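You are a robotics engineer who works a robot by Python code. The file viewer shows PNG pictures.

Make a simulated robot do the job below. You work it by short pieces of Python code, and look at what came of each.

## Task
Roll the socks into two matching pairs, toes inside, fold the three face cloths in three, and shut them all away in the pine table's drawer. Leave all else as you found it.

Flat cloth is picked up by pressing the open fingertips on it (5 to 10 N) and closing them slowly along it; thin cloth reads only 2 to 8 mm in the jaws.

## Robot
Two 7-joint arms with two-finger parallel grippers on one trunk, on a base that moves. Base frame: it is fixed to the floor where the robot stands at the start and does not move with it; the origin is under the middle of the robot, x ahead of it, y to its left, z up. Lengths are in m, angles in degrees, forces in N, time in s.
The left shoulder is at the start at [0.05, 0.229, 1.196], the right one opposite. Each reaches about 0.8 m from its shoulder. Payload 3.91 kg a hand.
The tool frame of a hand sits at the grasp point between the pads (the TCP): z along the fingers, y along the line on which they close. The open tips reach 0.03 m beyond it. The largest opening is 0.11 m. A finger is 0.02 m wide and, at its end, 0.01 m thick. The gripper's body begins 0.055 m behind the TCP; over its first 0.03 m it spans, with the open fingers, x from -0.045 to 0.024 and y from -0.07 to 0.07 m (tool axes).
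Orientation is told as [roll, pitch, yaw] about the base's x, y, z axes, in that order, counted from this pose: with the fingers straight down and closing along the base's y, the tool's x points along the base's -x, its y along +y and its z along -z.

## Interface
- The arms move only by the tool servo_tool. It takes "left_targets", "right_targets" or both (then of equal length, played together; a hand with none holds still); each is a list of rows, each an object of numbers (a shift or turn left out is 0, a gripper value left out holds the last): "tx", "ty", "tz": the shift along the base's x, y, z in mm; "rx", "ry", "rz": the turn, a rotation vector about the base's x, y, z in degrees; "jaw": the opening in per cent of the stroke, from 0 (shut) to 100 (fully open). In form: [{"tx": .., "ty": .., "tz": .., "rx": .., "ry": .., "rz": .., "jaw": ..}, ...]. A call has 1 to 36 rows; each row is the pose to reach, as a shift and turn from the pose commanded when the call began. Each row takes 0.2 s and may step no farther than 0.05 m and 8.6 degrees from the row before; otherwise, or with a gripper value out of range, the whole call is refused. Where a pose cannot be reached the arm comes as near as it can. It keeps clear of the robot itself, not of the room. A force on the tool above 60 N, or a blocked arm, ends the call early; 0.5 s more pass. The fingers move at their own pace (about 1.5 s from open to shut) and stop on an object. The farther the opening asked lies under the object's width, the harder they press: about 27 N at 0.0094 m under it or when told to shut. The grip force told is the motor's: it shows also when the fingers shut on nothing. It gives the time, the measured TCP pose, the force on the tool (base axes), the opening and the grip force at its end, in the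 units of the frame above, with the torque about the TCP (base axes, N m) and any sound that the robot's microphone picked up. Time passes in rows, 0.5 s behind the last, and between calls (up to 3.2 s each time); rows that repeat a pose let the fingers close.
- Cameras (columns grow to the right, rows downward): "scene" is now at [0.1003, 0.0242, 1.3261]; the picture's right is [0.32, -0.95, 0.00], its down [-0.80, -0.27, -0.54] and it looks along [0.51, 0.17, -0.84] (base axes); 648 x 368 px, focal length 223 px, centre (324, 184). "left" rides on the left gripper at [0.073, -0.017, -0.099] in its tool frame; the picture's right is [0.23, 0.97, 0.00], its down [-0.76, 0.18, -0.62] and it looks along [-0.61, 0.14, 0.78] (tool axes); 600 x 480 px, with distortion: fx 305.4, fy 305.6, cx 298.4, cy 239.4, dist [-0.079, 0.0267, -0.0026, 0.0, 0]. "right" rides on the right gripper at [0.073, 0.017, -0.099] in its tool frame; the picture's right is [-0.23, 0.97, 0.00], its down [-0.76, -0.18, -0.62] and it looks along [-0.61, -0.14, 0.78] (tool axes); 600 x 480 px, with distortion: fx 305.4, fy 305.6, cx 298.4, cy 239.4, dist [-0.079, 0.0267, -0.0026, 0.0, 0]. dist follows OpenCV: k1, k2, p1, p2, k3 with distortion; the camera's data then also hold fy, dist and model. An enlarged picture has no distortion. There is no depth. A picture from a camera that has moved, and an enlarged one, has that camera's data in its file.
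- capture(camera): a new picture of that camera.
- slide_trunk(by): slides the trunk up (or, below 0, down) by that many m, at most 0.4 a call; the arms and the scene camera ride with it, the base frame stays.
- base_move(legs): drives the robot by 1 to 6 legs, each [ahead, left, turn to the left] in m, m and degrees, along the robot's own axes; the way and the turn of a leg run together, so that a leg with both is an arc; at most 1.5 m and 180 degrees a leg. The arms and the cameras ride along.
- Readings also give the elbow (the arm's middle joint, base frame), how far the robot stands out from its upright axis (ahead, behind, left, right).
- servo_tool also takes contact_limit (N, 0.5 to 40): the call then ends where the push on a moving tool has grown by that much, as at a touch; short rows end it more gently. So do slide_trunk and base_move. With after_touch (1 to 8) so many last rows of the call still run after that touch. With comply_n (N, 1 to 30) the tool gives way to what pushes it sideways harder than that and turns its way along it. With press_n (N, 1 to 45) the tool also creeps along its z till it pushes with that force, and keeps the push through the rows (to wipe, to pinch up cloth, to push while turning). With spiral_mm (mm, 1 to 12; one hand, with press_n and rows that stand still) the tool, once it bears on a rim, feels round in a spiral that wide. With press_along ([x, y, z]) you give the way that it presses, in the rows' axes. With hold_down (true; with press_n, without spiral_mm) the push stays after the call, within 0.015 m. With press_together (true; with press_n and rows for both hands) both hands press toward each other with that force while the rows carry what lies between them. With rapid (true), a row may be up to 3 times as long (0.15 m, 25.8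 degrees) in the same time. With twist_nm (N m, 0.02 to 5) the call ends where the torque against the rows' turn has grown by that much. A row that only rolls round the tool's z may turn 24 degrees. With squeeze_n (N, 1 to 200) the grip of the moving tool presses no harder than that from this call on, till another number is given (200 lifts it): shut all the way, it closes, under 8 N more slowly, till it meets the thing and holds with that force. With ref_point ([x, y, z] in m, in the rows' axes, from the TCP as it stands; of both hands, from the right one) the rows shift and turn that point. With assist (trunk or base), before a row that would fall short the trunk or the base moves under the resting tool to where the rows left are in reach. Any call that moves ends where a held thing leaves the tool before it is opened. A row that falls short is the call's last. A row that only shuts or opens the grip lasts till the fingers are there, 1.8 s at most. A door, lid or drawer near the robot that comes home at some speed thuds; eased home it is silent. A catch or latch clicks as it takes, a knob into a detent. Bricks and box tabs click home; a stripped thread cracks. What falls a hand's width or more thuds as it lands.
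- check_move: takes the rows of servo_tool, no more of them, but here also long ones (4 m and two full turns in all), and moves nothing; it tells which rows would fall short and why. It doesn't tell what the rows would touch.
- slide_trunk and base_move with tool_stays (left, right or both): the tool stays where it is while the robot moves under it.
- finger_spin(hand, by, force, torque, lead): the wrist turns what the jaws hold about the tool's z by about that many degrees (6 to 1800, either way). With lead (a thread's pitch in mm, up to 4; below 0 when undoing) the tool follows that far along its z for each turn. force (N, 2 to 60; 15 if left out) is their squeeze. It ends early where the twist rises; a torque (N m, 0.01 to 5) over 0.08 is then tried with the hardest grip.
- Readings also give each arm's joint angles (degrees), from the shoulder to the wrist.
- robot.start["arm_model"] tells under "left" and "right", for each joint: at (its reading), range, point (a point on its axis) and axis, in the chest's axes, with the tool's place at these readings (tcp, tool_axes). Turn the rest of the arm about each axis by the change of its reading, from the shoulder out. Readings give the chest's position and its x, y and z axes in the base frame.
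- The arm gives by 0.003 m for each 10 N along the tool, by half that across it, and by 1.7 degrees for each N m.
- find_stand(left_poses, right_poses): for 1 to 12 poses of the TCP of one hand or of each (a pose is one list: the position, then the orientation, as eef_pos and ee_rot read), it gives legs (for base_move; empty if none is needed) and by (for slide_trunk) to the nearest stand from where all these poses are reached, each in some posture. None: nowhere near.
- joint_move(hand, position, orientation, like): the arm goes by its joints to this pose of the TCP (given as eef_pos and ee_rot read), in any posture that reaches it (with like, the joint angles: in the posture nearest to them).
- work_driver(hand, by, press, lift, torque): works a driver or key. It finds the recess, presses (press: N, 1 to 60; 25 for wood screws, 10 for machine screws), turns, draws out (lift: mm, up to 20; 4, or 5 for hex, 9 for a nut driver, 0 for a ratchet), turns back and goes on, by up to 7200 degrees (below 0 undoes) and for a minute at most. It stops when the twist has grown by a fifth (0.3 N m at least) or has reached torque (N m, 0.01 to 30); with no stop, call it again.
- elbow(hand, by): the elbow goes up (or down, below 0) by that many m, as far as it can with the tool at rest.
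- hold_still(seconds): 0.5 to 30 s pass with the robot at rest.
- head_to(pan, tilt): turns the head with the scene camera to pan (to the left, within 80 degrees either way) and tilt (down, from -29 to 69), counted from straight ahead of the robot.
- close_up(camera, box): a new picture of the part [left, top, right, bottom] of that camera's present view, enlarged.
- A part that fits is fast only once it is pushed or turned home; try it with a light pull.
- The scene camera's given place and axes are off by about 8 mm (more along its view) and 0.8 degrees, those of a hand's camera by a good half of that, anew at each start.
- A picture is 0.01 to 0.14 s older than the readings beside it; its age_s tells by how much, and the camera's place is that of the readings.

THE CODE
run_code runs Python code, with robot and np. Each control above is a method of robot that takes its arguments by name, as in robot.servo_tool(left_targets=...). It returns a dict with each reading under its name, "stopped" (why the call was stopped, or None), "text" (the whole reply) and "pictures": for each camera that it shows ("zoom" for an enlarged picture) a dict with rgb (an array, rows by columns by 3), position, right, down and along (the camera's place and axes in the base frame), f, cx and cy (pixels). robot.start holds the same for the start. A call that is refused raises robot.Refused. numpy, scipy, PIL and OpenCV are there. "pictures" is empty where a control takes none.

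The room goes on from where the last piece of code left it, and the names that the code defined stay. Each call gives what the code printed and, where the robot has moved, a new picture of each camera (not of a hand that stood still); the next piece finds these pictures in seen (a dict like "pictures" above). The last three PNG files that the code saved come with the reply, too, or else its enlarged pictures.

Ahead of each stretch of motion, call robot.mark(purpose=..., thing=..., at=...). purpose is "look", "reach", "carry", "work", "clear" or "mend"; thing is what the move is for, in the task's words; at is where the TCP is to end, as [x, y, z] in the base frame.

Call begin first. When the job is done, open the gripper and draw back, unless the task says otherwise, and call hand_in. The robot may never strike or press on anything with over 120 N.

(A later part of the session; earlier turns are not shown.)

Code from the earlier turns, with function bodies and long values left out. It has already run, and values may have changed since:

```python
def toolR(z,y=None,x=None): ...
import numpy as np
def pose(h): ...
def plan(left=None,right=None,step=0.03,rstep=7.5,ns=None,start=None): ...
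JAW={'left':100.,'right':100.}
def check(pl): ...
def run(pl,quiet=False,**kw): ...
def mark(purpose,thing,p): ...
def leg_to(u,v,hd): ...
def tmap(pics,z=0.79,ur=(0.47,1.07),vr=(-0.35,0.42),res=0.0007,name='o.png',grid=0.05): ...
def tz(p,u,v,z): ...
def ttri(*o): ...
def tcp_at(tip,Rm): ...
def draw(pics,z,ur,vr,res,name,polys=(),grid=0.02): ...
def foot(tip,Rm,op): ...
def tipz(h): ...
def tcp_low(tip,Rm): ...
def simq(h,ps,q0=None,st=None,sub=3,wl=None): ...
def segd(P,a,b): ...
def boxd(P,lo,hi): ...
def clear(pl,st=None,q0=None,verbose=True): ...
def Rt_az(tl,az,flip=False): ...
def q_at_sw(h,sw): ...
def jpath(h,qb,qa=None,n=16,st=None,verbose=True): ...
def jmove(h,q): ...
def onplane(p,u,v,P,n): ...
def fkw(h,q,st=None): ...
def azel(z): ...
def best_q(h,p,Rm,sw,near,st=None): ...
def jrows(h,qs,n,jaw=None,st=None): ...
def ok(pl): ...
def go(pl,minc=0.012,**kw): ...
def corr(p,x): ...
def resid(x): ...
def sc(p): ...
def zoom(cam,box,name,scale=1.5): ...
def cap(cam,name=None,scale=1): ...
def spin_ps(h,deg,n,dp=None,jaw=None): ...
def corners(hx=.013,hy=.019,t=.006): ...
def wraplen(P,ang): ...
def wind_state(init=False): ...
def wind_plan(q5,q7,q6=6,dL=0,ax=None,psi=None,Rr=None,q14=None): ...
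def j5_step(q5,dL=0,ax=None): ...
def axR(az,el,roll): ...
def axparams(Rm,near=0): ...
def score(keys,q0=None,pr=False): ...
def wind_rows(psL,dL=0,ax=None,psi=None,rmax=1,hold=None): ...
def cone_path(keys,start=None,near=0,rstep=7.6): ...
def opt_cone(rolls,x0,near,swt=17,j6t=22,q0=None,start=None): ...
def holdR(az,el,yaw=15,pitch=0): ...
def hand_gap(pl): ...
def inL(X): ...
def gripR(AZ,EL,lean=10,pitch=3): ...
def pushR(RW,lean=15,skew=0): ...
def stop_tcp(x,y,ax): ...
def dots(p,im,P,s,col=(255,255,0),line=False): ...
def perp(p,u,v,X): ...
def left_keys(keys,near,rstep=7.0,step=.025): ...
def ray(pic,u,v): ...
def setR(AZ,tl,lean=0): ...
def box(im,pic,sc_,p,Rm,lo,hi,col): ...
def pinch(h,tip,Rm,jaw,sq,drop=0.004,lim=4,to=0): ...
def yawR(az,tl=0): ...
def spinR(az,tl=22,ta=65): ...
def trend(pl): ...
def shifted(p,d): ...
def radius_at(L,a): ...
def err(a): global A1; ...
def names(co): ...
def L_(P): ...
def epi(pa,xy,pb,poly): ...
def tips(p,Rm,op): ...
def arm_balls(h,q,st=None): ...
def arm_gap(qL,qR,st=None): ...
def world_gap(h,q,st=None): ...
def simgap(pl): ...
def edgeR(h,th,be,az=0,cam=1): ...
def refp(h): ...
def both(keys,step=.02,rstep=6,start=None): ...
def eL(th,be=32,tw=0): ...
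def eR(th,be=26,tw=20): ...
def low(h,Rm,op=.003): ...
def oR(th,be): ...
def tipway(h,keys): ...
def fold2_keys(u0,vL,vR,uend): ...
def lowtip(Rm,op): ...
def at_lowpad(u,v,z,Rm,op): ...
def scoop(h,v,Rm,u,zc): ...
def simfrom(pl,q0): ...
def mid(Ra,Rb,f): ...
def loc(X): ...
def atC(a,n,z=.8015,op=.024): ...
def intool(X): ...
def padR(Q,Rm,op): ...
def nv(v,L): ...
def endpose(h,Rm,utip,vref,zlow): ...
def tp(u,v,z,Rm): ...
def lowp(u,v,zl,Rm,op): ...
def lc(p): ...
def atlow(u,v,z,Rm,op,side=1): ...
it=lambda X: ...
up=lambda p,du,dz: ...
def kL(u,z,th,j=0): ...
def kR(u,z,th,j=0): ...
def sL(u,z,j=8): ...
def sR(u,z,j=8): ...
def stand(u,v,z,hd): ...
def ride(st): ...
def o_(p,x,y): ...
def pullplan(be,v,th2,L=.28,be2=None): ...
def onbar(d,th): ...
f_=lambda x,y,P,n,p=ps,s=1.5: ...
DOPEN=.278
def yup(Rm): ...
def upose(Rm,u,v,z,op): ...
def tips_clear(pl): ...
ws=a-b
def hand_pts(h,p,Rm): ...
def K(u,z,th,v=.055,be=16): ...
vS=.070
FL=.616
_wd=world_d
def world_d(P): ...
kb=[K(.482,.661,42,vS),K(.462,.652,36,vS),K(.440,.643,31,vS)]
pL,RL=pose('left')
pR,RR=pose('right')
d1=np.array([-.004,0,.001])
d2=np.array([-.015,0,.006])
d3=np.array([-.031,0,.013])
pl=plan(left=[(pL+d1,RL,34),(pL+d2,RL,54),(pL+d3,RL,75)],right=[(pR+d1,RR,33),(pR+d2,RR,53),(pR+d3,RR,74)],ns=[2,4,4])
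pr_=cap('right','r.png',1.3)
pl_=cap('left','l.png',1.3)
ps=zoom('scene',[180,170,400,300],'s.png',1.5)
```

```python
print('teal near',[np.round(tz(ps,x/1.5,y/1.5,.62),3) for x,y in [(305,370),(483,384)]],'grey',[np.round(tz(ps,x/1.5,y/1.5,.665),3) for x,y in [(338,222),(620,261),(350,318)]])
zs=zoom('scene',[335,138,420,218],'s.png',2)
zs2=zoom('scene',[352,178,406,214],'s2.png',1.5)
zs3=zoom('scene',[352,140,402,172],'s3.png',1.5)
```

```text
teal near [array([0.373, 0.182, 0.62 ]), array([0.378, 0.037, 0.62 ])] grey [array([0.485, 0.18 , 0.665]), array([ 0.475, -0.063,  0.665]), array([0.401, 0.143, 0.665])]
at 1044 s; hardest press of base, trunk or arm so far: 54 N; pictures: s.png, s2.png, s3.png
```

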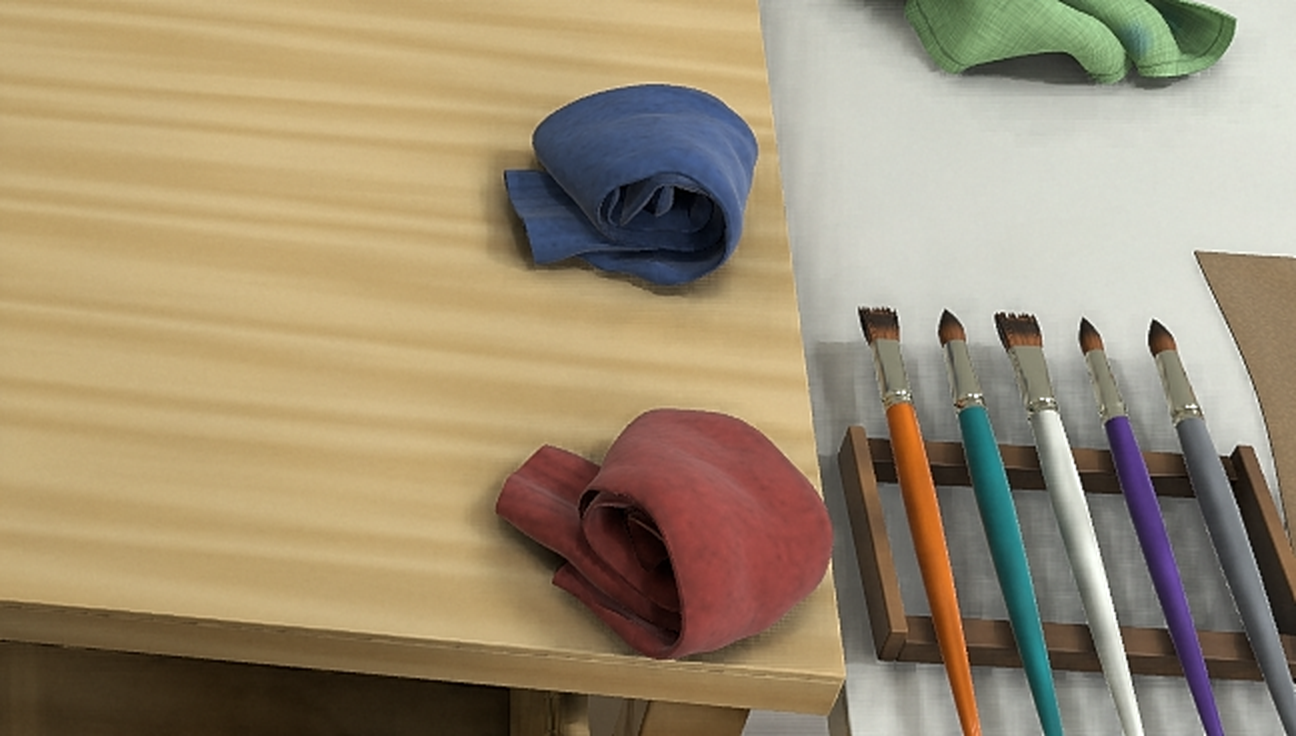

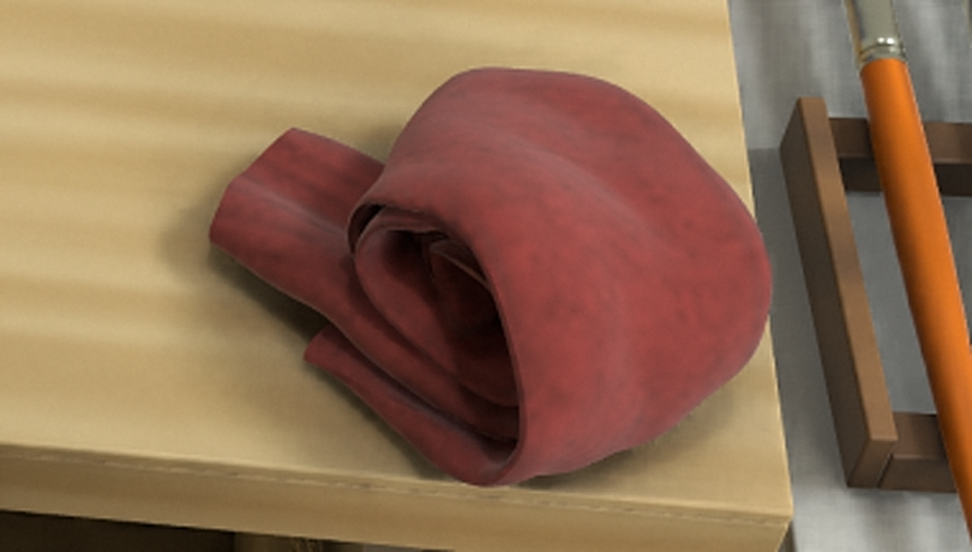

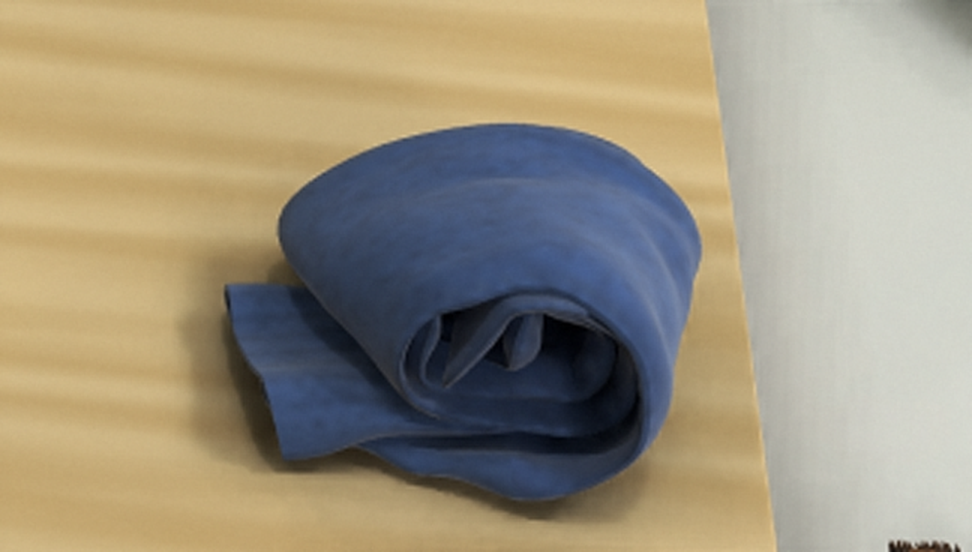

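```python
t2=lambda x,y,z,p=zs2: np.round(tz(p,x/1.5,y/1.5,z),3)
print('red cuff',t2(212,238,.815),t2(292,130,.815),'outer cuff',t2(305,355,.805),'bottom right near',t2(490,485,.803),'right',t2(770,290,.83),t2(720,385,.815),'left',t2(350,235,.835),t2(430,95,.845),'top',t2(430,215,.855),t2(560,70,.855))
t3=lambda x,y,z: t2(x,y,z,zs3)
print('blue cuff',t3(226,290,.807),t3(283,460,.807),'bottom near',t3(540,500,.803),'right',t3(668,390,.828),t3(702,250,.83),'left',t3(400,365,.825),t3(280,225,.83),'top',t3(530,290,.85),t3(510,124,.852))
def gR(az,th,be=0):
    "right hand for a roll: camera toward az, pitched th toward it, be lean to the left"
    a=np.radians(az); f=np.array([np.cos(a),np.sin(a),0]); l=np.array([-np.sin(a),np.cos(a),0]); t=np.radians(th); b=np.radians(be)
    d=np.cos(t)*np.array([0,0,-1.])+np.sin(t)*f; x=np.cos(t)*f+np.sin(t)*np.array([0,0,1.])
    return toolR(np.cos(b)*d+np.sin(b)*l,x=x)
pL,RL=pose('left'); pR,RR=pose('right')
Rr=gR(-25,8)
kr=[(pR+np.array([-.005,0,.05]),RR,75),((.385,-.03,.83),mid(RR,Rr,.3),85),((.45,-.15,.92),mid(RR,Rr,.7),95),((.53,-.235,.935),Rr,100),(None,None,100)]
for vv,uu in ((.15,.10),(.19,.09),(.12,.11)):
    kl=[(pL+np.array([-.005,0,.05]),RL,70),((.33,.14,.84),eL(40,16),40),((.19,vv-.03,.835),eL(36,14),10),((uu+.03,vv,.78),eL(24,10),5),((uu,vv,.70),eL(16,6),5)]
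    pl=plan(left=kl,right=kr)
    print('--',vv); hand_gap(pl); simgap(pl); tips_clear(pl); check(pl)
```

```text
red cuff [ 0.539 -0.181  0.815] [ 0.57  -0.198  0.815] outer cuff [ 0.519 -0.201  0.805] bottom right near [ 0.492 -0.238  0.803] right [ 0.526 -0.289  0.83 ] [ 0.513 -0.281  0.815] left [ 0.526 -0.206  0.835] [ 0.556 -0.221  0.845] top [ 0.516 -0.218  0.855] [ 0.557 -0.245  0.855]
blue cuff [ 0.722 -0.185  0.807] [ 0.671 -0.197  0.807] bottom near [ 0.669 -0.25   0.803] right [ 0.678 -0.271  0.828] [ 0.72  -0.281  0.83 ] left [ 0.682 -0.218  0.825] [ 0.718 -0.193  0.83 ] top [ 0.68  -0.239  0.85 ] [ 0.729 -0.238  0.852]
-- 0.15
hand gap 0.05 0
  left clear (0.017, 'body', 'dleft', 0) margin 2 err 0.001 end q [-56  15   4 122  19 -50  87] E [-0.22  0.18  1.02]
  right clear (0.028, 'body', 'dfront', 0) margin 27 err 0.001 end q [ 78  29 -86  83  72 -85 -97] E [ 0.33 -0.47  1.15]
  arm gap 0.035 at 1
  fingers (0.022, 'left', 'dfront', 10)
20 rows; every row is in reach
-- 0.19
hand gap 0.05 0
  left clear (0.017, 'body', 'dleft', 0) margin 2 err 0.001 end q [-57  16  11 120  29 -49  80] E [-0.22  0.18  1.03]
  right clear (0.028, 'body', 'dfront', 0) margin 27 err 0.001 end q [ 78  29 -86  83  72 -85 -97] E [ 0.33 -0.47  1.15]
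  arm gap 0.035 at 1
  fingers (0.022, 'left', 'dfront', 10)
20 rows; every row is in reach
-- 0.12
hand gap 0.05 0
  left clear (0.017, 'body', 'dleft', 0) margin 2 err 0.009 end q [-54  11  -1 123  13 -53  90] E [-0.21  0.16  1.01]
  right clear (0.028, 'body', 'dfront', 0) margin 27 err 0.001 end q [ 78  29 -86  83  72 -85 -97] E [ 0.33 -0.47  1.15]
  arm gap 0.035 at 1
  fingers (0.022, 'left', 'dfront', 10)
20 rows; every row is in reach
at 1044 s; hardest press of base, trunk or arm so far: 54 N; pictures: scene
```

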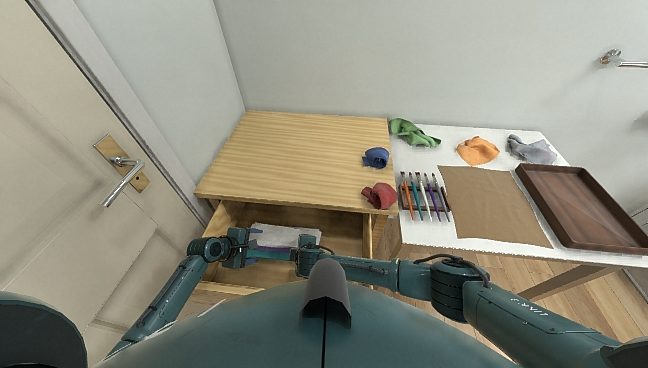

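```python
kl=[(pL+np.array([-.005,-.003,.05]),RL,70),((.33,.14,.84),eL(40,16),40),((.19,.16,.838),eL(36,14),10),((.115,.19,.785),eL(24,10),5),((.08,.19,.72),eL(16,6),5)]
kr=[(pR+np.array([-.005,0,.05]),RR,75),((.385,-.03,.83),mid(RR,Rr,.3),85),((.43,-.13,.915),mid(RR,Rr,.65),95),((.49,-.205,.94),mid(RR,Rr,.9),100),((.525,-.24,.925),Rr,100)]
pl=plan(left=kl,right=kr)
hand_gap(pl); simgap(pl); tips_clear(pl)
mark('reach','red sock roll',np.array([.53,-.245,.835]))
r=go(pl)
pr_=cap('right','r.png',1.3)
ps=zoom('scene',[180,130,440,300],'s.png',1.5)
```

```text
hand gap 0.047 1
  left clear (0.019, 'body', 'dleft', 0) margin 2 err 0.001 end q [-60  12  14 124  31 -52  75] E [-0.24  0.16  1.04]
  right clear (0.028, 'body', 'dfront', 0) margin 27 err 0.001 end q [ 76  30 -87  85  71 -84 -96] E [ 0.32 -0.47  1.14]
  arm gap 0.032 at 1
  fingers (0.023, 'left', 'dfront', 9)
  left clear (0.019, 'body', 'dleft', 0) margin 2 err 0.001 end q [-60  12  14 124  31 -52  75] E [-0.24  0.16  1.04]
  right clear (0.028, 'body', 'dfront', 0) margin 27 err 0.001 end q [ 76  30 -87  85  71 -84 -96] E [ 0.32 -0.47  1.14]
19 rows; every row is in reach
left p [0.0796 0.1901 0.7199] z [ 0.27 -0.11 -0.96] x [-0.03 -0.99  0.11] open 0.0226 grip 0.2 F [-0.4 -1.1  0.2] q [-62  19  11 124  30 -49  82] E [-0.233  0.198  1.05 ] sw 94
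right p [ 0.5245 -0.2403  0.9251] z [ 0.13 -0.06 -0.99] x [ 0.9  -0.42  0.14] open 0.11 grip 0.1 F [-1.5  0.8 -1. ] q [ 77  30 -87  85  71 -84 -96] E [ 0.326 -0.472  1.142] sw 85
t 1048.7 chest [-0.0159 -0.1226  1.2049] hd [0.0133, -0.1228, 19.0] out [0.6, 0.3, 0.39, 0.43]
  > left joints allow a turn about the tool's z of: [360.0, -70.0]
  > right joints allow a turn about the tool's z of: [300.0, -70.0]
  > hardest press of base, trunk or arm so far: 54 N
  > stops so far: 1
at 1049 s; hardest press of base, trunk or arm so far: 54 N; pictures: scene, right, left, r.png, s.png
```

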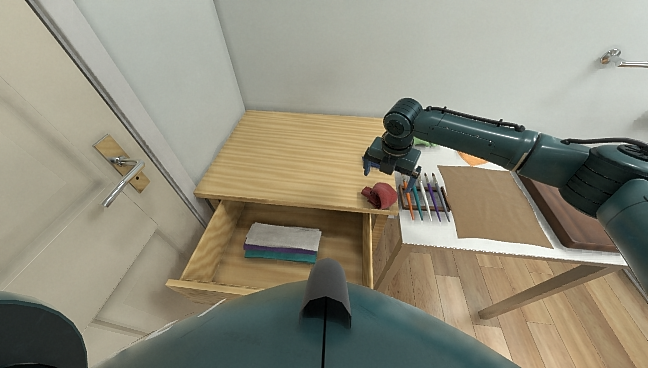

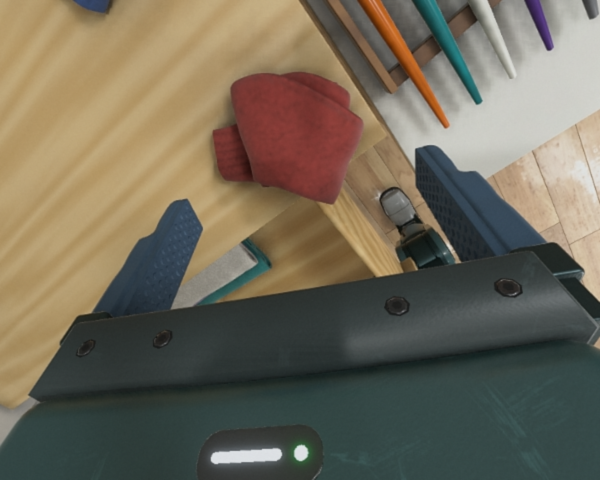

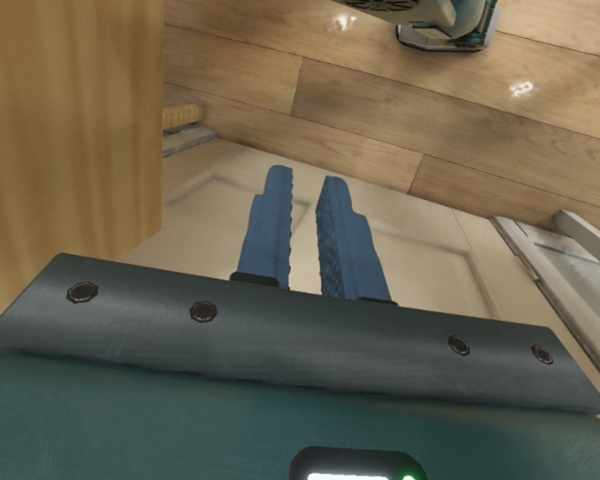

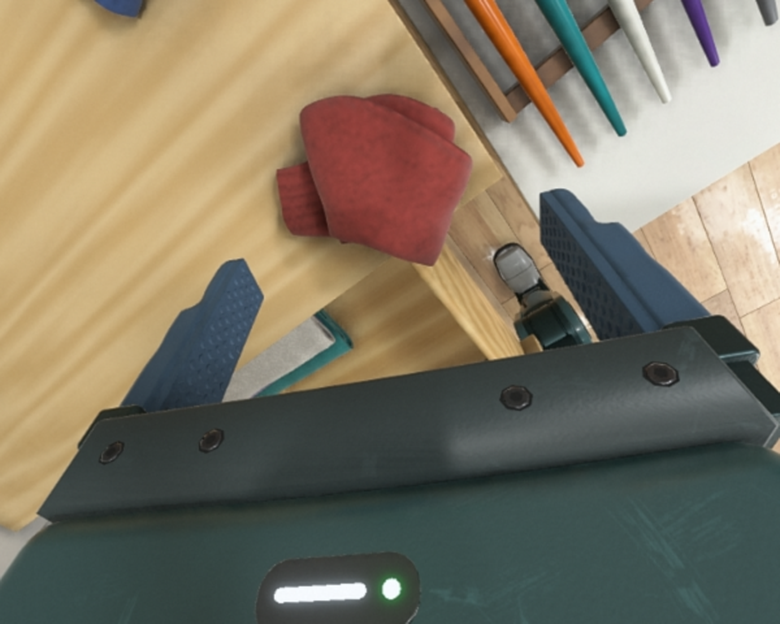

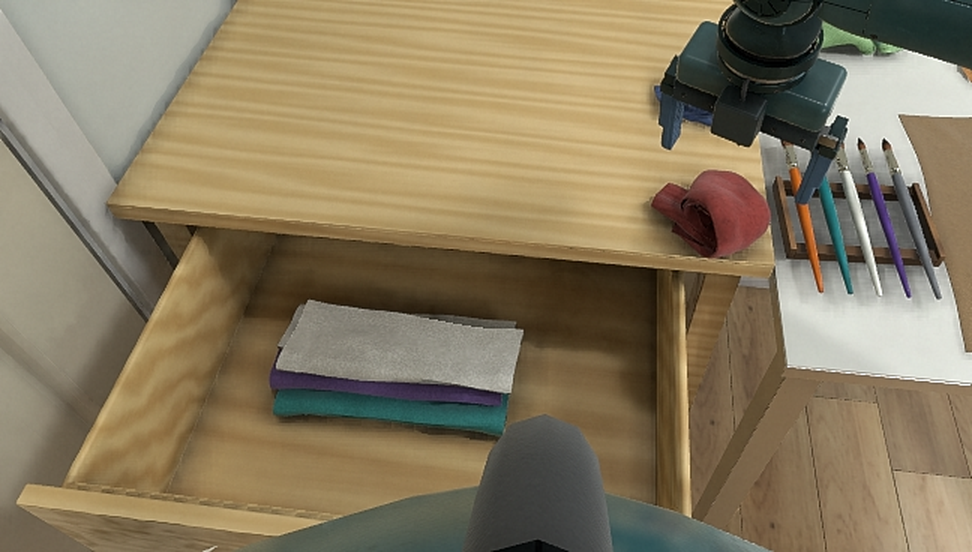

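```python
zr=zoom('right',[195,50,385,220],'r.png',1.3)
for nm,z,pts in (('roll',.835,[(301,112),(312,175),(330,235),(430,265),(455,205),(471,160),(452,122),(400,95),(335,96)]),('cuff',.815,[(277,170),(290,233)])):
    print(nm,[tuple(np.round(tz(pr_,x/1.3,y/1.3,z)[:2],3)) for x,y in pts])
print('table corner',np.round(tz(pr_,502/1.3,178/1.3,.801),3),'rack',np.round(tz(pr_,507/1.3,118/1.3,.815),3))
print('cuff tri',ttri((pr_,277/1.3,170/1.3),(zs2,292/1.5,130/1.5)),ttri((pr_,290/1.3,233/1.3),(zs2,212/1.5,238/1.5)))
im=tmap([pr_],z=.835,ur=(.46,.62),vr=(-.33,-.15),res=.00025,name='o.png',grid=.02)
```

```text
roll [(np.float64(0.589), np.float64(-0.237)), (np.float64(0.565), np.float64(-0.221)), (np.float64(0.536), np.float64(-0.208)), (np.float64(0.491), np.float64(-0.239)), (np.float64(0.51), np.float64(-0.268)), (np.float64(0.523), np.float64(-0.286)), (np.float64(0.543), np.float64(-0.288)), (np.float64(0.566), np.float64(-0.276)), (np.float64(0.584), np.float64(-0.253))]
cuff [(np.float64(0.578), np.float64(-0.202)), (np.float64(0.548), np.float64(-0.182))]
table corner [ 0.496 -0.296  0.801] rack [ 0.525 -0.312  0.815]
cuff tri (array([ 0.578 , -0.1991,  0.8065]), np.float64(0.0003)) (array([ 0.5465, -0.1808,  0.8075]), np.float64(0.0019))
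at 1049 s; hardest press of base, trunk or arm so far: 54 N; pictures: r.png, o.png
```

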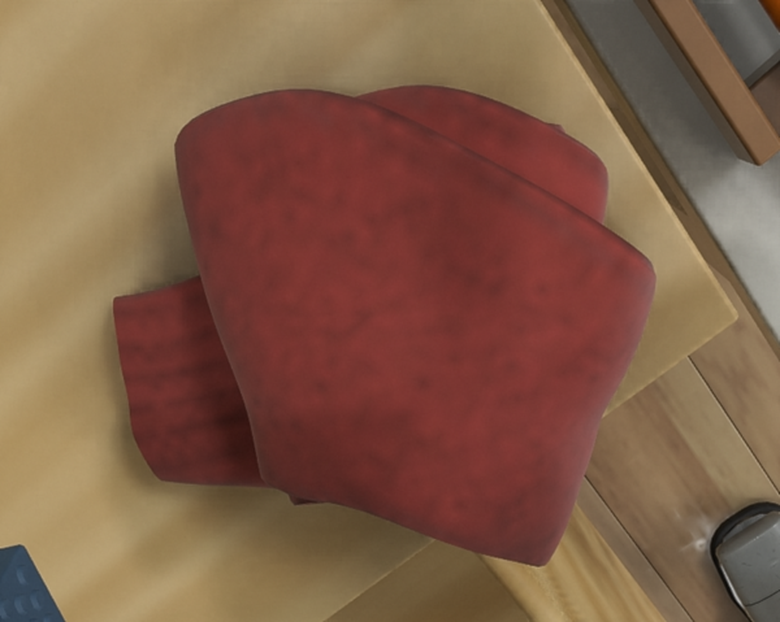

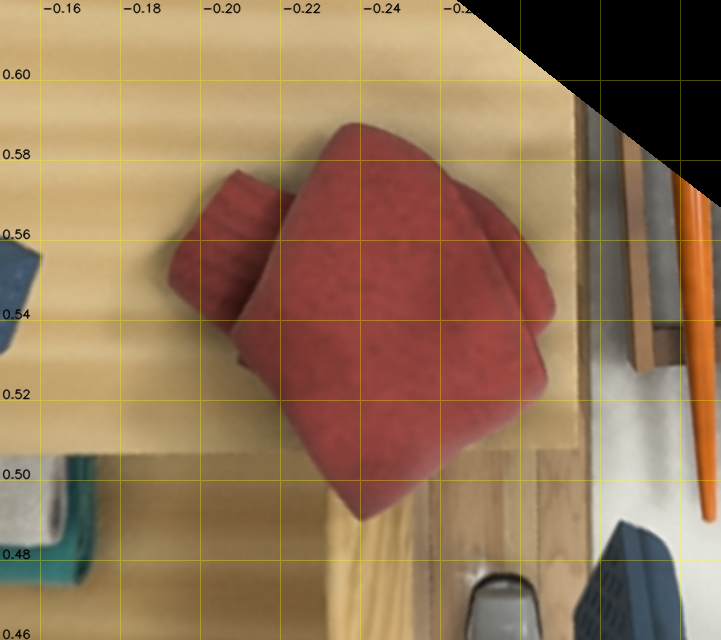

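```python
Rr=gR(-38,5,6); tipc=np.array([.537,-.246,.813])
pl=plan(right=[(tcp_at(tipc+np.array([0,0,.055]),Rr),Rr,92),(tcp_at(tipc,Rr),Rr,86)],step=.02)
tips_clear(pl)
r=go(pl,quiet=True)
p0=cap('right','r0.png',1.3)
pR,RR=pose('right')
r=run(plan(right=[(pR,RR,0),(None,None,0)],ns=[8,6]),squeeze_n=8)
pr_=cap('right','r.png',1.3)
ps=zoom('scene',[345,165,415,215],'s.png',1.3)
```

```text
fingers (0.005, 'right', 'top', 4)
  right clear (0.089, 'body', 'white', 4) margin 34 err 0.001 end q [ 68  30 -87  77  67 -72 -89] E [ 0.31 -0.47  1.1 ]
5 rows; every row is in reach
left p [0.0796 0.1897 0.7201] z [ 0.27 -0.11 -0.96] x [-0.03 -0.99  0.11] open 0.0053 grip 0.0 F [-0.2 -0.8  0.1] q [-62  19  11 124  30 -49  83] E [-0.233  0.197  1.05 ] sw 94
right p [ 0.5325 -0.246   0.8437] z [ 0.13  0.03 -0.99] x [ 0.79 -0.61  0.09] open 0.0193 grip 5.7 F [-1.3  0.7  0.3] q [ 68  30 -88  77  68 -72 -89] E [ 0.314 -0.47   1.102] sw 85
t 1070.8 chest [-0.0158 -0.1224  1.2046] hd [0.0133, -0.1228, 19.0] out [0.59, 0.3, 0.39, 0.43]
  > left_mean force: [-0.05, -0.9, 0.08]
  > right_mean force: [-1.36, 0.33, -0.32]
  > right joints allow a turn about the tool's z of: [320.0, -80.0]
  > hardest press of base, trunk or arm so far: 54 N
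  > stops so far: 1
at 1071 s; hardest press of base, trunk or arm so far: 54 N; pictures: scene, right, left, r0.png, r.png, s.png
```

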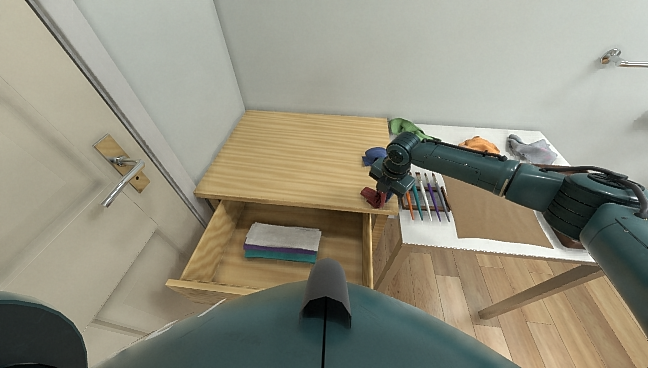

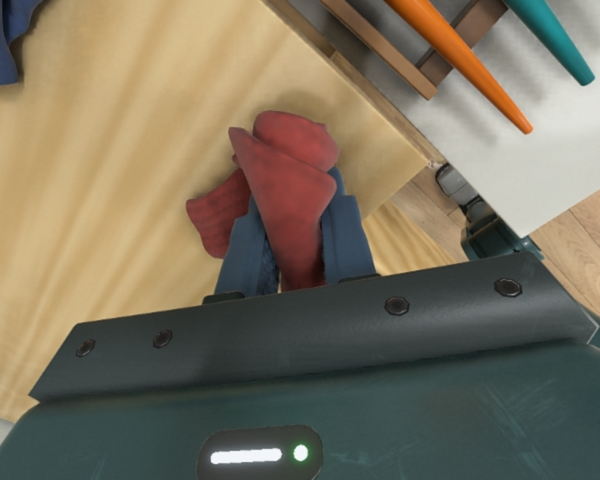

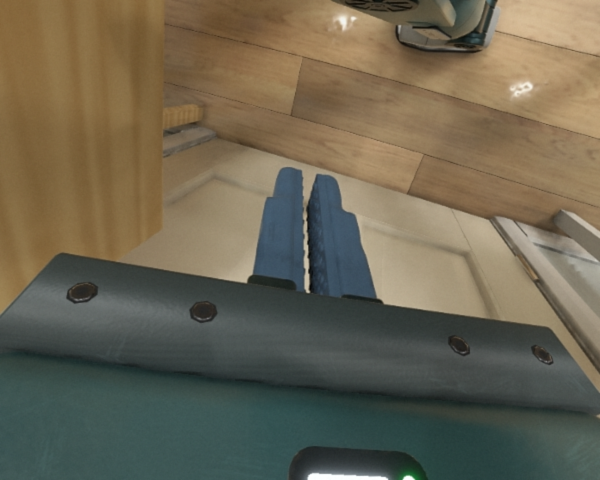

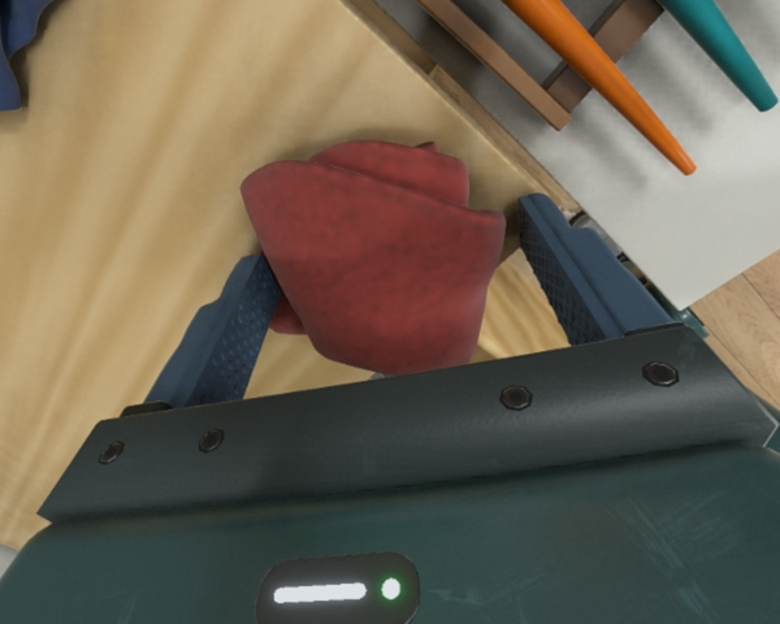

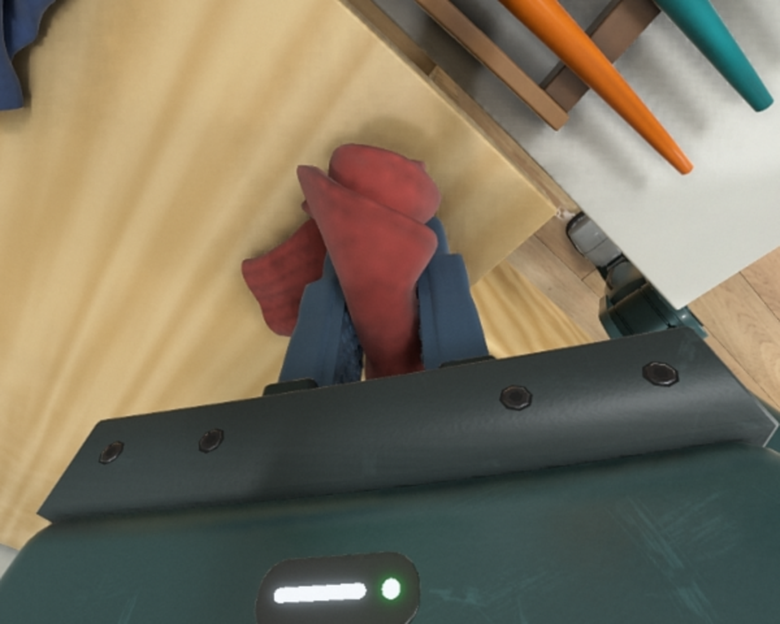

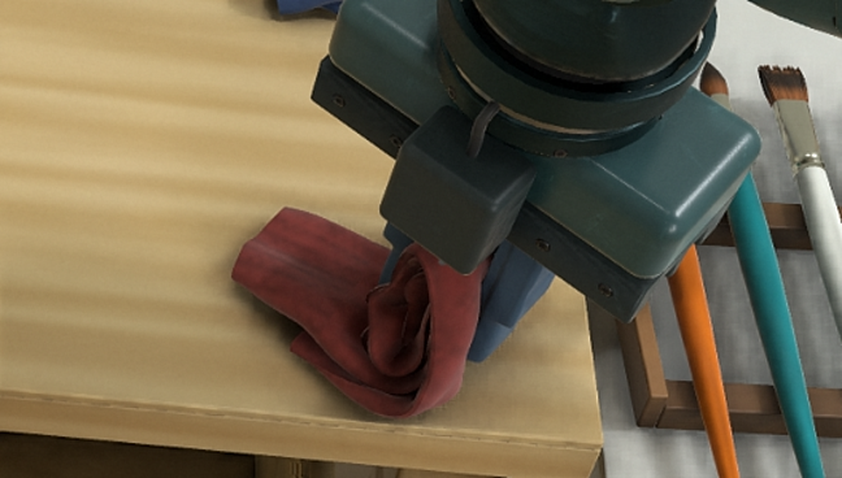

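```python
def tk(u,v,z,Rm,j=0): return (tcp_at((u,v,z),Rm),Rm,j)
Rp=gR(0,2,6)
k1=[tk(.53,-.238,.865,Rr),tk(.505,-.205,.905,gR(-32,5,6)),tk(.42,-.11,.90,gR(-14,4,6)),tk(.345,-.04,.84,gR(0,2,6)),tk(.33,-.025,.725,Rp)]
k2=[tk(.33,-.035,.70,Rp),tk(.332,-.075,.665,Rp),tk(.335,-.112,.632,Rp)]
pl=plan(right=k1+k2,step=.025); simgap(pl); tips_clear(pl); check(pl)
mark('carry','red sock roll',k2[-1][0])
r=go(plan(right=k1,step=.025))
pr_=cap('right','r.png',1.3)
ps=zoom('scene',[220,180,400,300],'s.png',1.5)
```

```text
right clear (0.007, 'body', 'dright', 28) margin 27 err 0.001 end q [  51   13 -107   78   52  -55  -95] E [ 0.28 -0.39  1.01]
  arm gap 0.204 at 21
  fingers (0.015, 'right', 'dfloor', 28)
29 rows; every row is in reach
  right clear (0.04, 'body', 'dfront', 21) margin 27 err 0.001 end q [  58    4 -102   83   56  -68  -89] E [ 0.31 -0.33  1.04]
22 rows; every row is in reach
left p [0.0796 0.1897 0.7201] z [ 0.27 -0.11 -0.96] x [-0.03 -0.99  0.11] open 0.0053 grip 0.1 F [-0.4 -0.9  0.2] q [-62  19  11 124  30 -49  83] E [-0.233  0.197  1.05 ] sw 94
right p [ 0.3294 -0.0279  0.7537] z [ 0.04  0.1  -0.99] x [ 1.   -0.01  0.04] open 0.0184 grip 5.7 F [-1.4  0.8 -0.9] q [  57    4 -101   83   56  -68  -89] E [ 0.306 -0.334  1.033] sw 76
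t 1077.0 chest [-0.0157 -0.1224  1.2043] hd [0.0133, -0.1228, 19.0] out [0.45, 0.3, 0.39, 0.3]
  > right joints allow a turn about the tool's z of: [230.0, -90.0]
  > hardest press of base, trunk or arm so far: 54 N
  > stops so far: 1
at 1077 s; hardest press of base, trunk or arm so far: 54 N; pictures: scene, right, r.png, s.png
```

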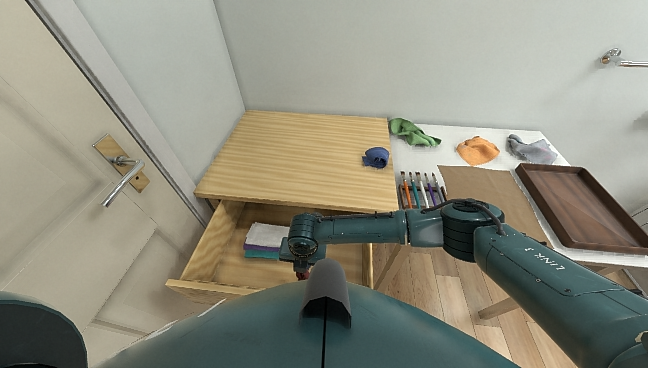

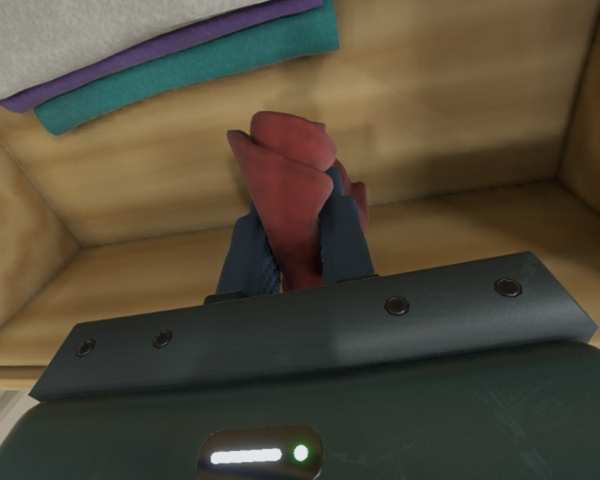

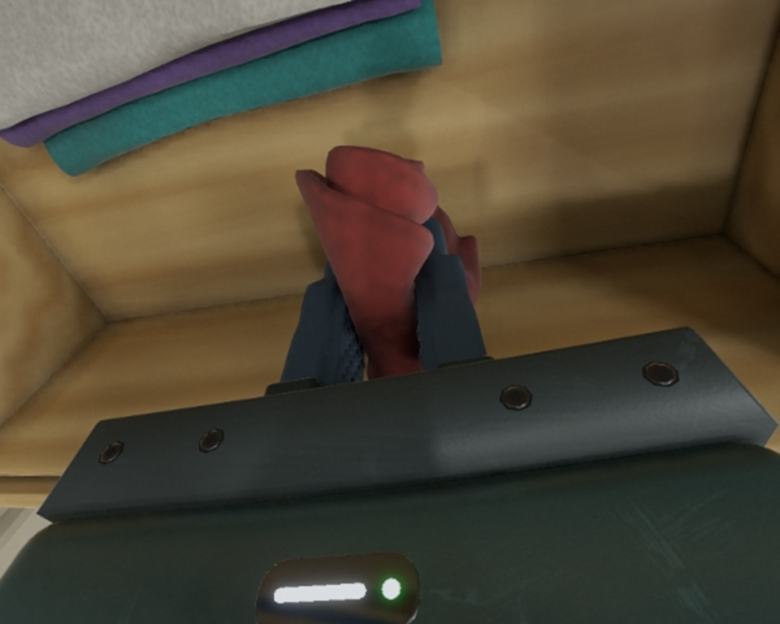

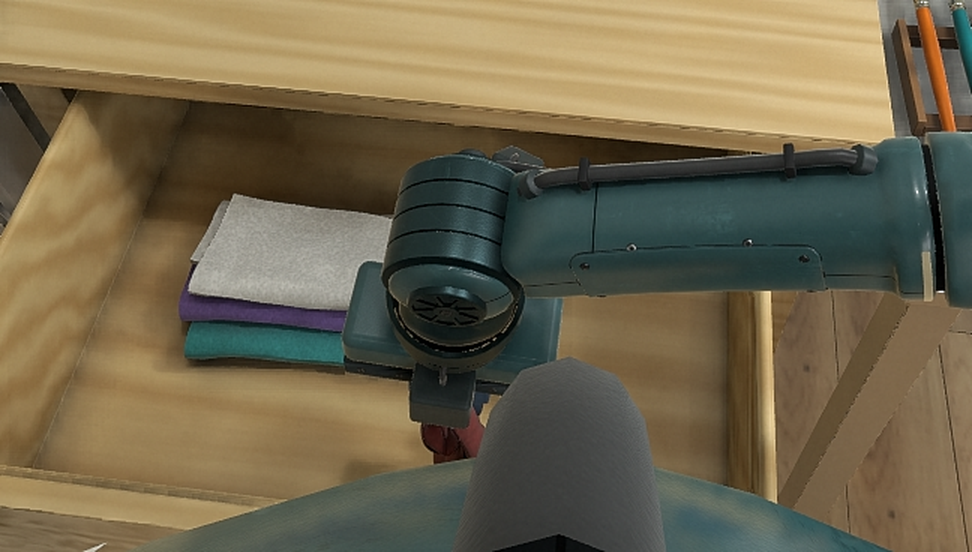

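```python
zr=zoom('right',[280,130,400,260],'r.png',1.3)
zs=zoom('scene',[285,258,325,285],'s.png',1.2)
for z in (.63,.645,.66,.68):
    print(z,[np.round(tz(pr_,x/1.3,y/1.3,z),3) for x,y in [(477,238),(479,295),(458,238),(440,207)]])
print('front/floor corner',[np.round(tz(pr_,x/1.3,y/1.3,FL),3) for x,y in [(106,322),(500,268),(725,235)]],'teal corner',np.round(tz(pr_,441/1.3,66/1.3,FL+.006),3),np.round(tz(pr_,72/1.3,176/1.3,FL+.006),3))
```

```text
0.63 [array([ 0.282, -0.059,  0.63 ]), array([ 0.239, -0.057,  0.63 ]), array([ 0.284, -0.048,  0.63 ]), array([ 0.305, -0.04 ,  0.63 ])]
0.645 [array([ 0.29 , -0.059,  0.645]), array([ 0.25 , -0.057,  0.645]), array([ 0.291, -0.049,  0.645]), array([ 0.312, -0.041,  0.645])]
0.66 [array([ 0.297, -0.059,  0.66 ]), array([ 0.26 , -0.057,  0.66 ]), array([ 0.299, -0.049,  0.66 ]), array([ 0.318, -0.043,  0.66 ])]
0.68 [array([ 0.308, -0.059,  0.68 ]), array([ 0.275, -0.057,  0.68 ]), array([ 0.309, -0.05 ,  0.68 ]), array([ 0.326, -0.044,  0.68 ])]
front/floor corner [array([0.248, 0.27 , 0.616]), array([ 0.249, -0.073,  0.616]), array([ 0.251, -0.211,  0.616])] teal corner [ 0.377 -0.052  0.622] [0.37  0.196 0.622]
at 1079 s; hardest press of base, trunk or arm so far: 54 N; pictures: r.png, s.png
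```

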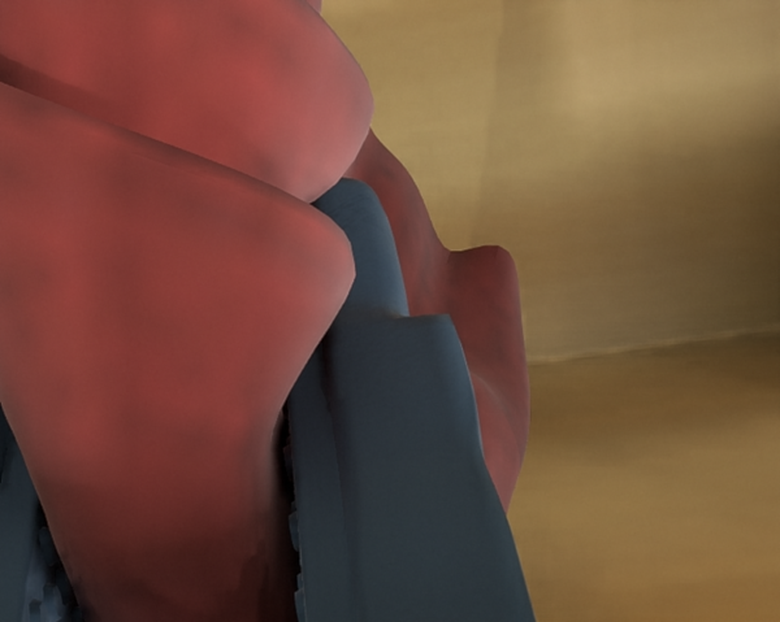

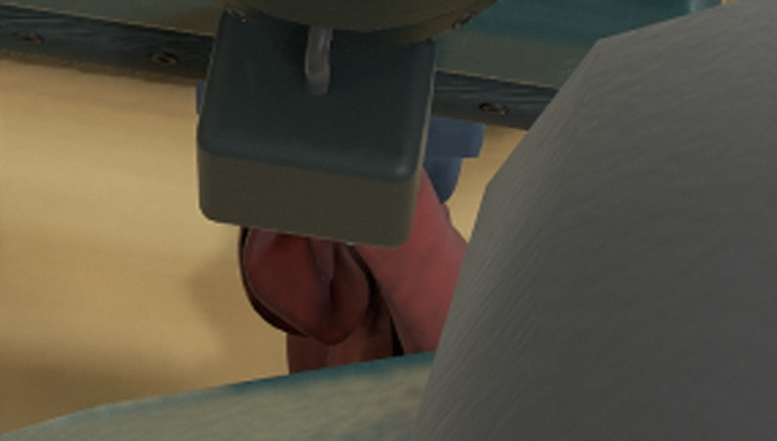

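```python
Rl=gR(0,2,35)
ka=[tk(.333,.035,.71,Rl),tk(.333,.028,.688,Rl),tk(.333,.005,.663,Rl),tk(.333,-.02,.650,Rl)]
kb=[tk(.333,-.055,.637,Rl),tk(.335,-.08,.632,gR(0,2,20)),tk(.337,-.10,.630,gR(0,2,8))]
pl=plan(right=ka+kb,step=.012,rstep=5); simgap(pl); tips_clear(pl); check(pl)
r=go(plan(right=ka,step=.014,rstep=6),minc=.006)
pr_=cap('right','r.png',1.3)
zs=zoom('scene',[270,245,330,290],'s.png',1.2)
```

```text
right clear (-0.004, 'wrist', 'dright', 17) margin 28 err 0.001 end q [  49   13 -105   76   51  -53  -97] E [ 0.28 -0.38  1.  ]
  arm gap 0.204 at 0
  fingers (0.012, 'right', 'dfloor', 20)
24 rows; every row is in reach
  right clear (0.014, 'body', 'dfront', 8) margin 28 err 0.001 end q [  45   15 -101   75   59  -27 -110] E [ 0.26 -0.4   0.98]
13 rows; every row is in reach
left p [0.0796 0.1898 0.7201] z [ 0.27 -0.11 -0.96] x [-0.03 -0.99  0.11] open 0.0053 grip 0.0 F [-0.3 -0.8  0.2] q [-62  19  11 124  30 -49  83] E [-0.233  0.197  1.05 ] sw 94
right p [ 0.3326 -0.0382  0.6746] z [ 0.03  0.58 -0.82] x [1.   0.   0.04] open 0.0183 grip 5.5 F [-1.1  1.3 -1.2] q [  45   15 -101   75   59  -27 -110] E [ 0.262 -0.397  0.985] sw 76
t 1081.8 chest [-0.0157 -0.1224  1.2043] hd [0.0133, -0.1228, 19.0] out [0.45, 0.3, 0.39, 0.36]
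  > right joints allow a turn about the tool's z of: [220.0, -190.0]
  > hardest press of base, trunk or arm so far: 54 N
  > stops so far: 1
at 1082 s; hardest press of base, trunk or arm so far: 54 N; pictures: scene, right, r.png, s.png
```

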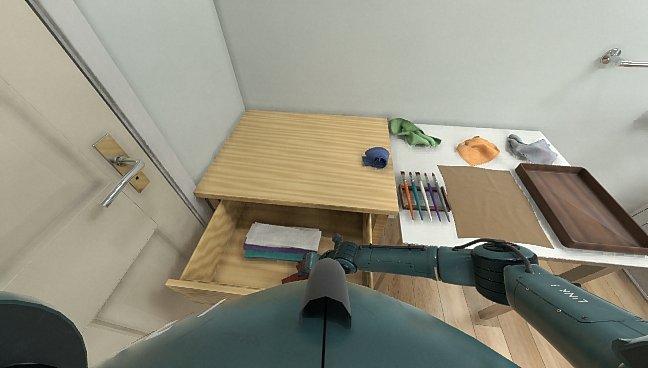

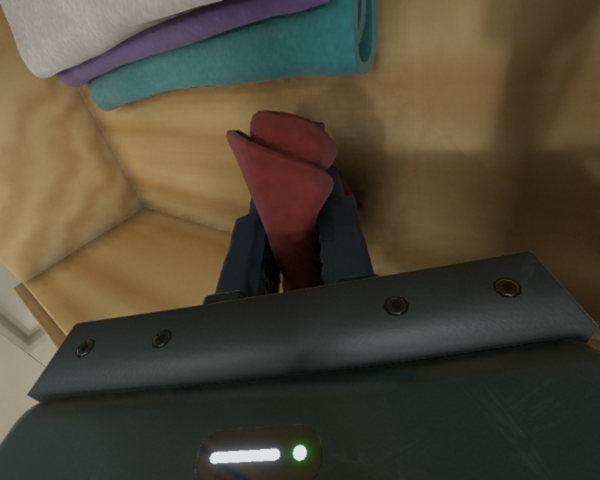

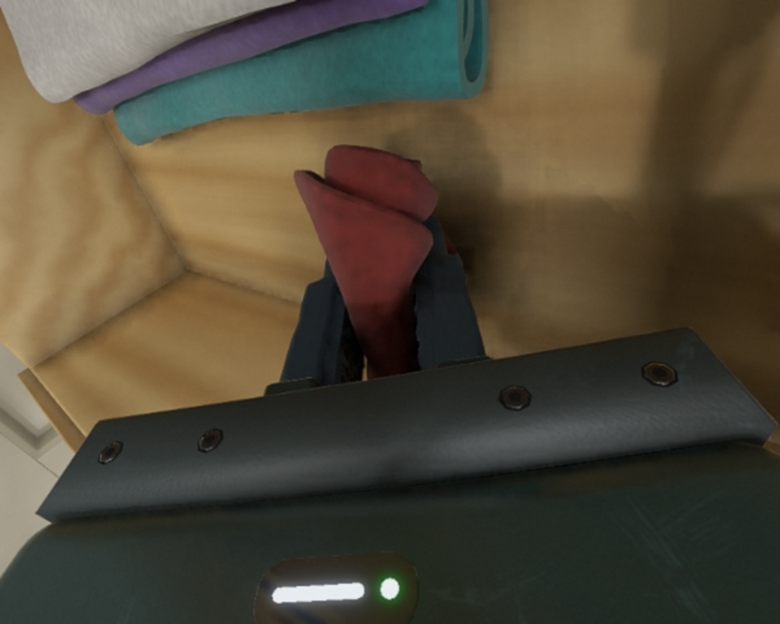

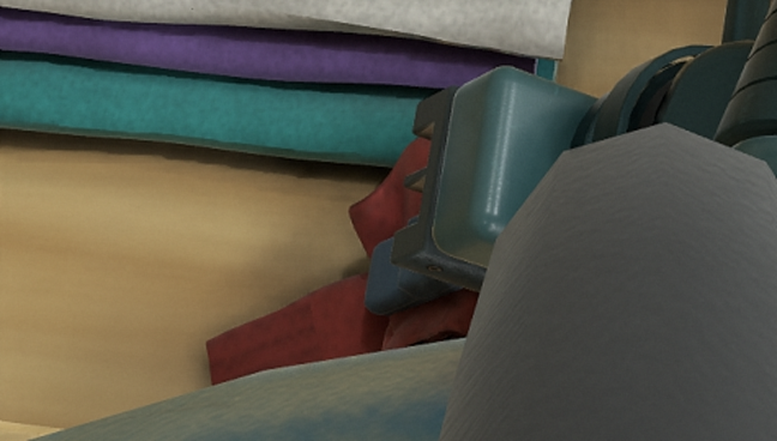

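```python
kb=[tk(.334,-.046,.638,gR(0,2,30)),tk(.336,-.075,.632,gR(0,2,18)),tk(.338,-.098,.629,gR(0,2,7))]
pl=plan(right=kb,step=.012,rstep=5); tips_clear(pl)
r=go(pl,minc=.006,contact_limit=6)
pr_=cap('right','r.png',1.3)
zs=zoom('scene',[280,245,350,295],'s.png',1.2)
```

```text
fingers (0.011, 'right', 'dfloor', 8)
  right clear (0.014, 'body', 'dfront', 0) margin 35 err 0.000 end q [  49   12 -105   75   51  -54  -97] E [ 0.28 -0.38  1.  ]
9 rows; every row is in reach
left p [0.0796 0.1898 0.7201] z [ 0.27 -0.11 -0.96] x [-0.03 -0.99  0.11] open 0.0053 grip 0.0 F [-0.2 -0.9  0.2] q [-62  19  11 124  30 -49  83] E [-0.233  0.197  1.05 ] sw 94
right p [ 0.3371 -0.101   0.6596] z [ 0.04  0.12 -0.99] x [1.   0.01 0.04] open 0.0181 grip 5.8 F [-1.2  1.2 -0.4] q [  50   11 -105   75   51  -55  -98] E [ 0.279 -0.378  1.001] sw 80
t 1085.0 chest [-0.0157 -0.1224  1.2043] hd [0.0133, -0.1228, 19.0] out [0.45, 0.3, 0.39, 0.34]
  > right joints allow a turn about the tool's z of: [250.0, -90.0]
  > hardest press of base, trunk or arm so far: 54 N
  > stops so far: 1
at 1085 s; hardest press of base, trunk or arm so far: 54 N; pictures: scene, right, r.png, s.png
```

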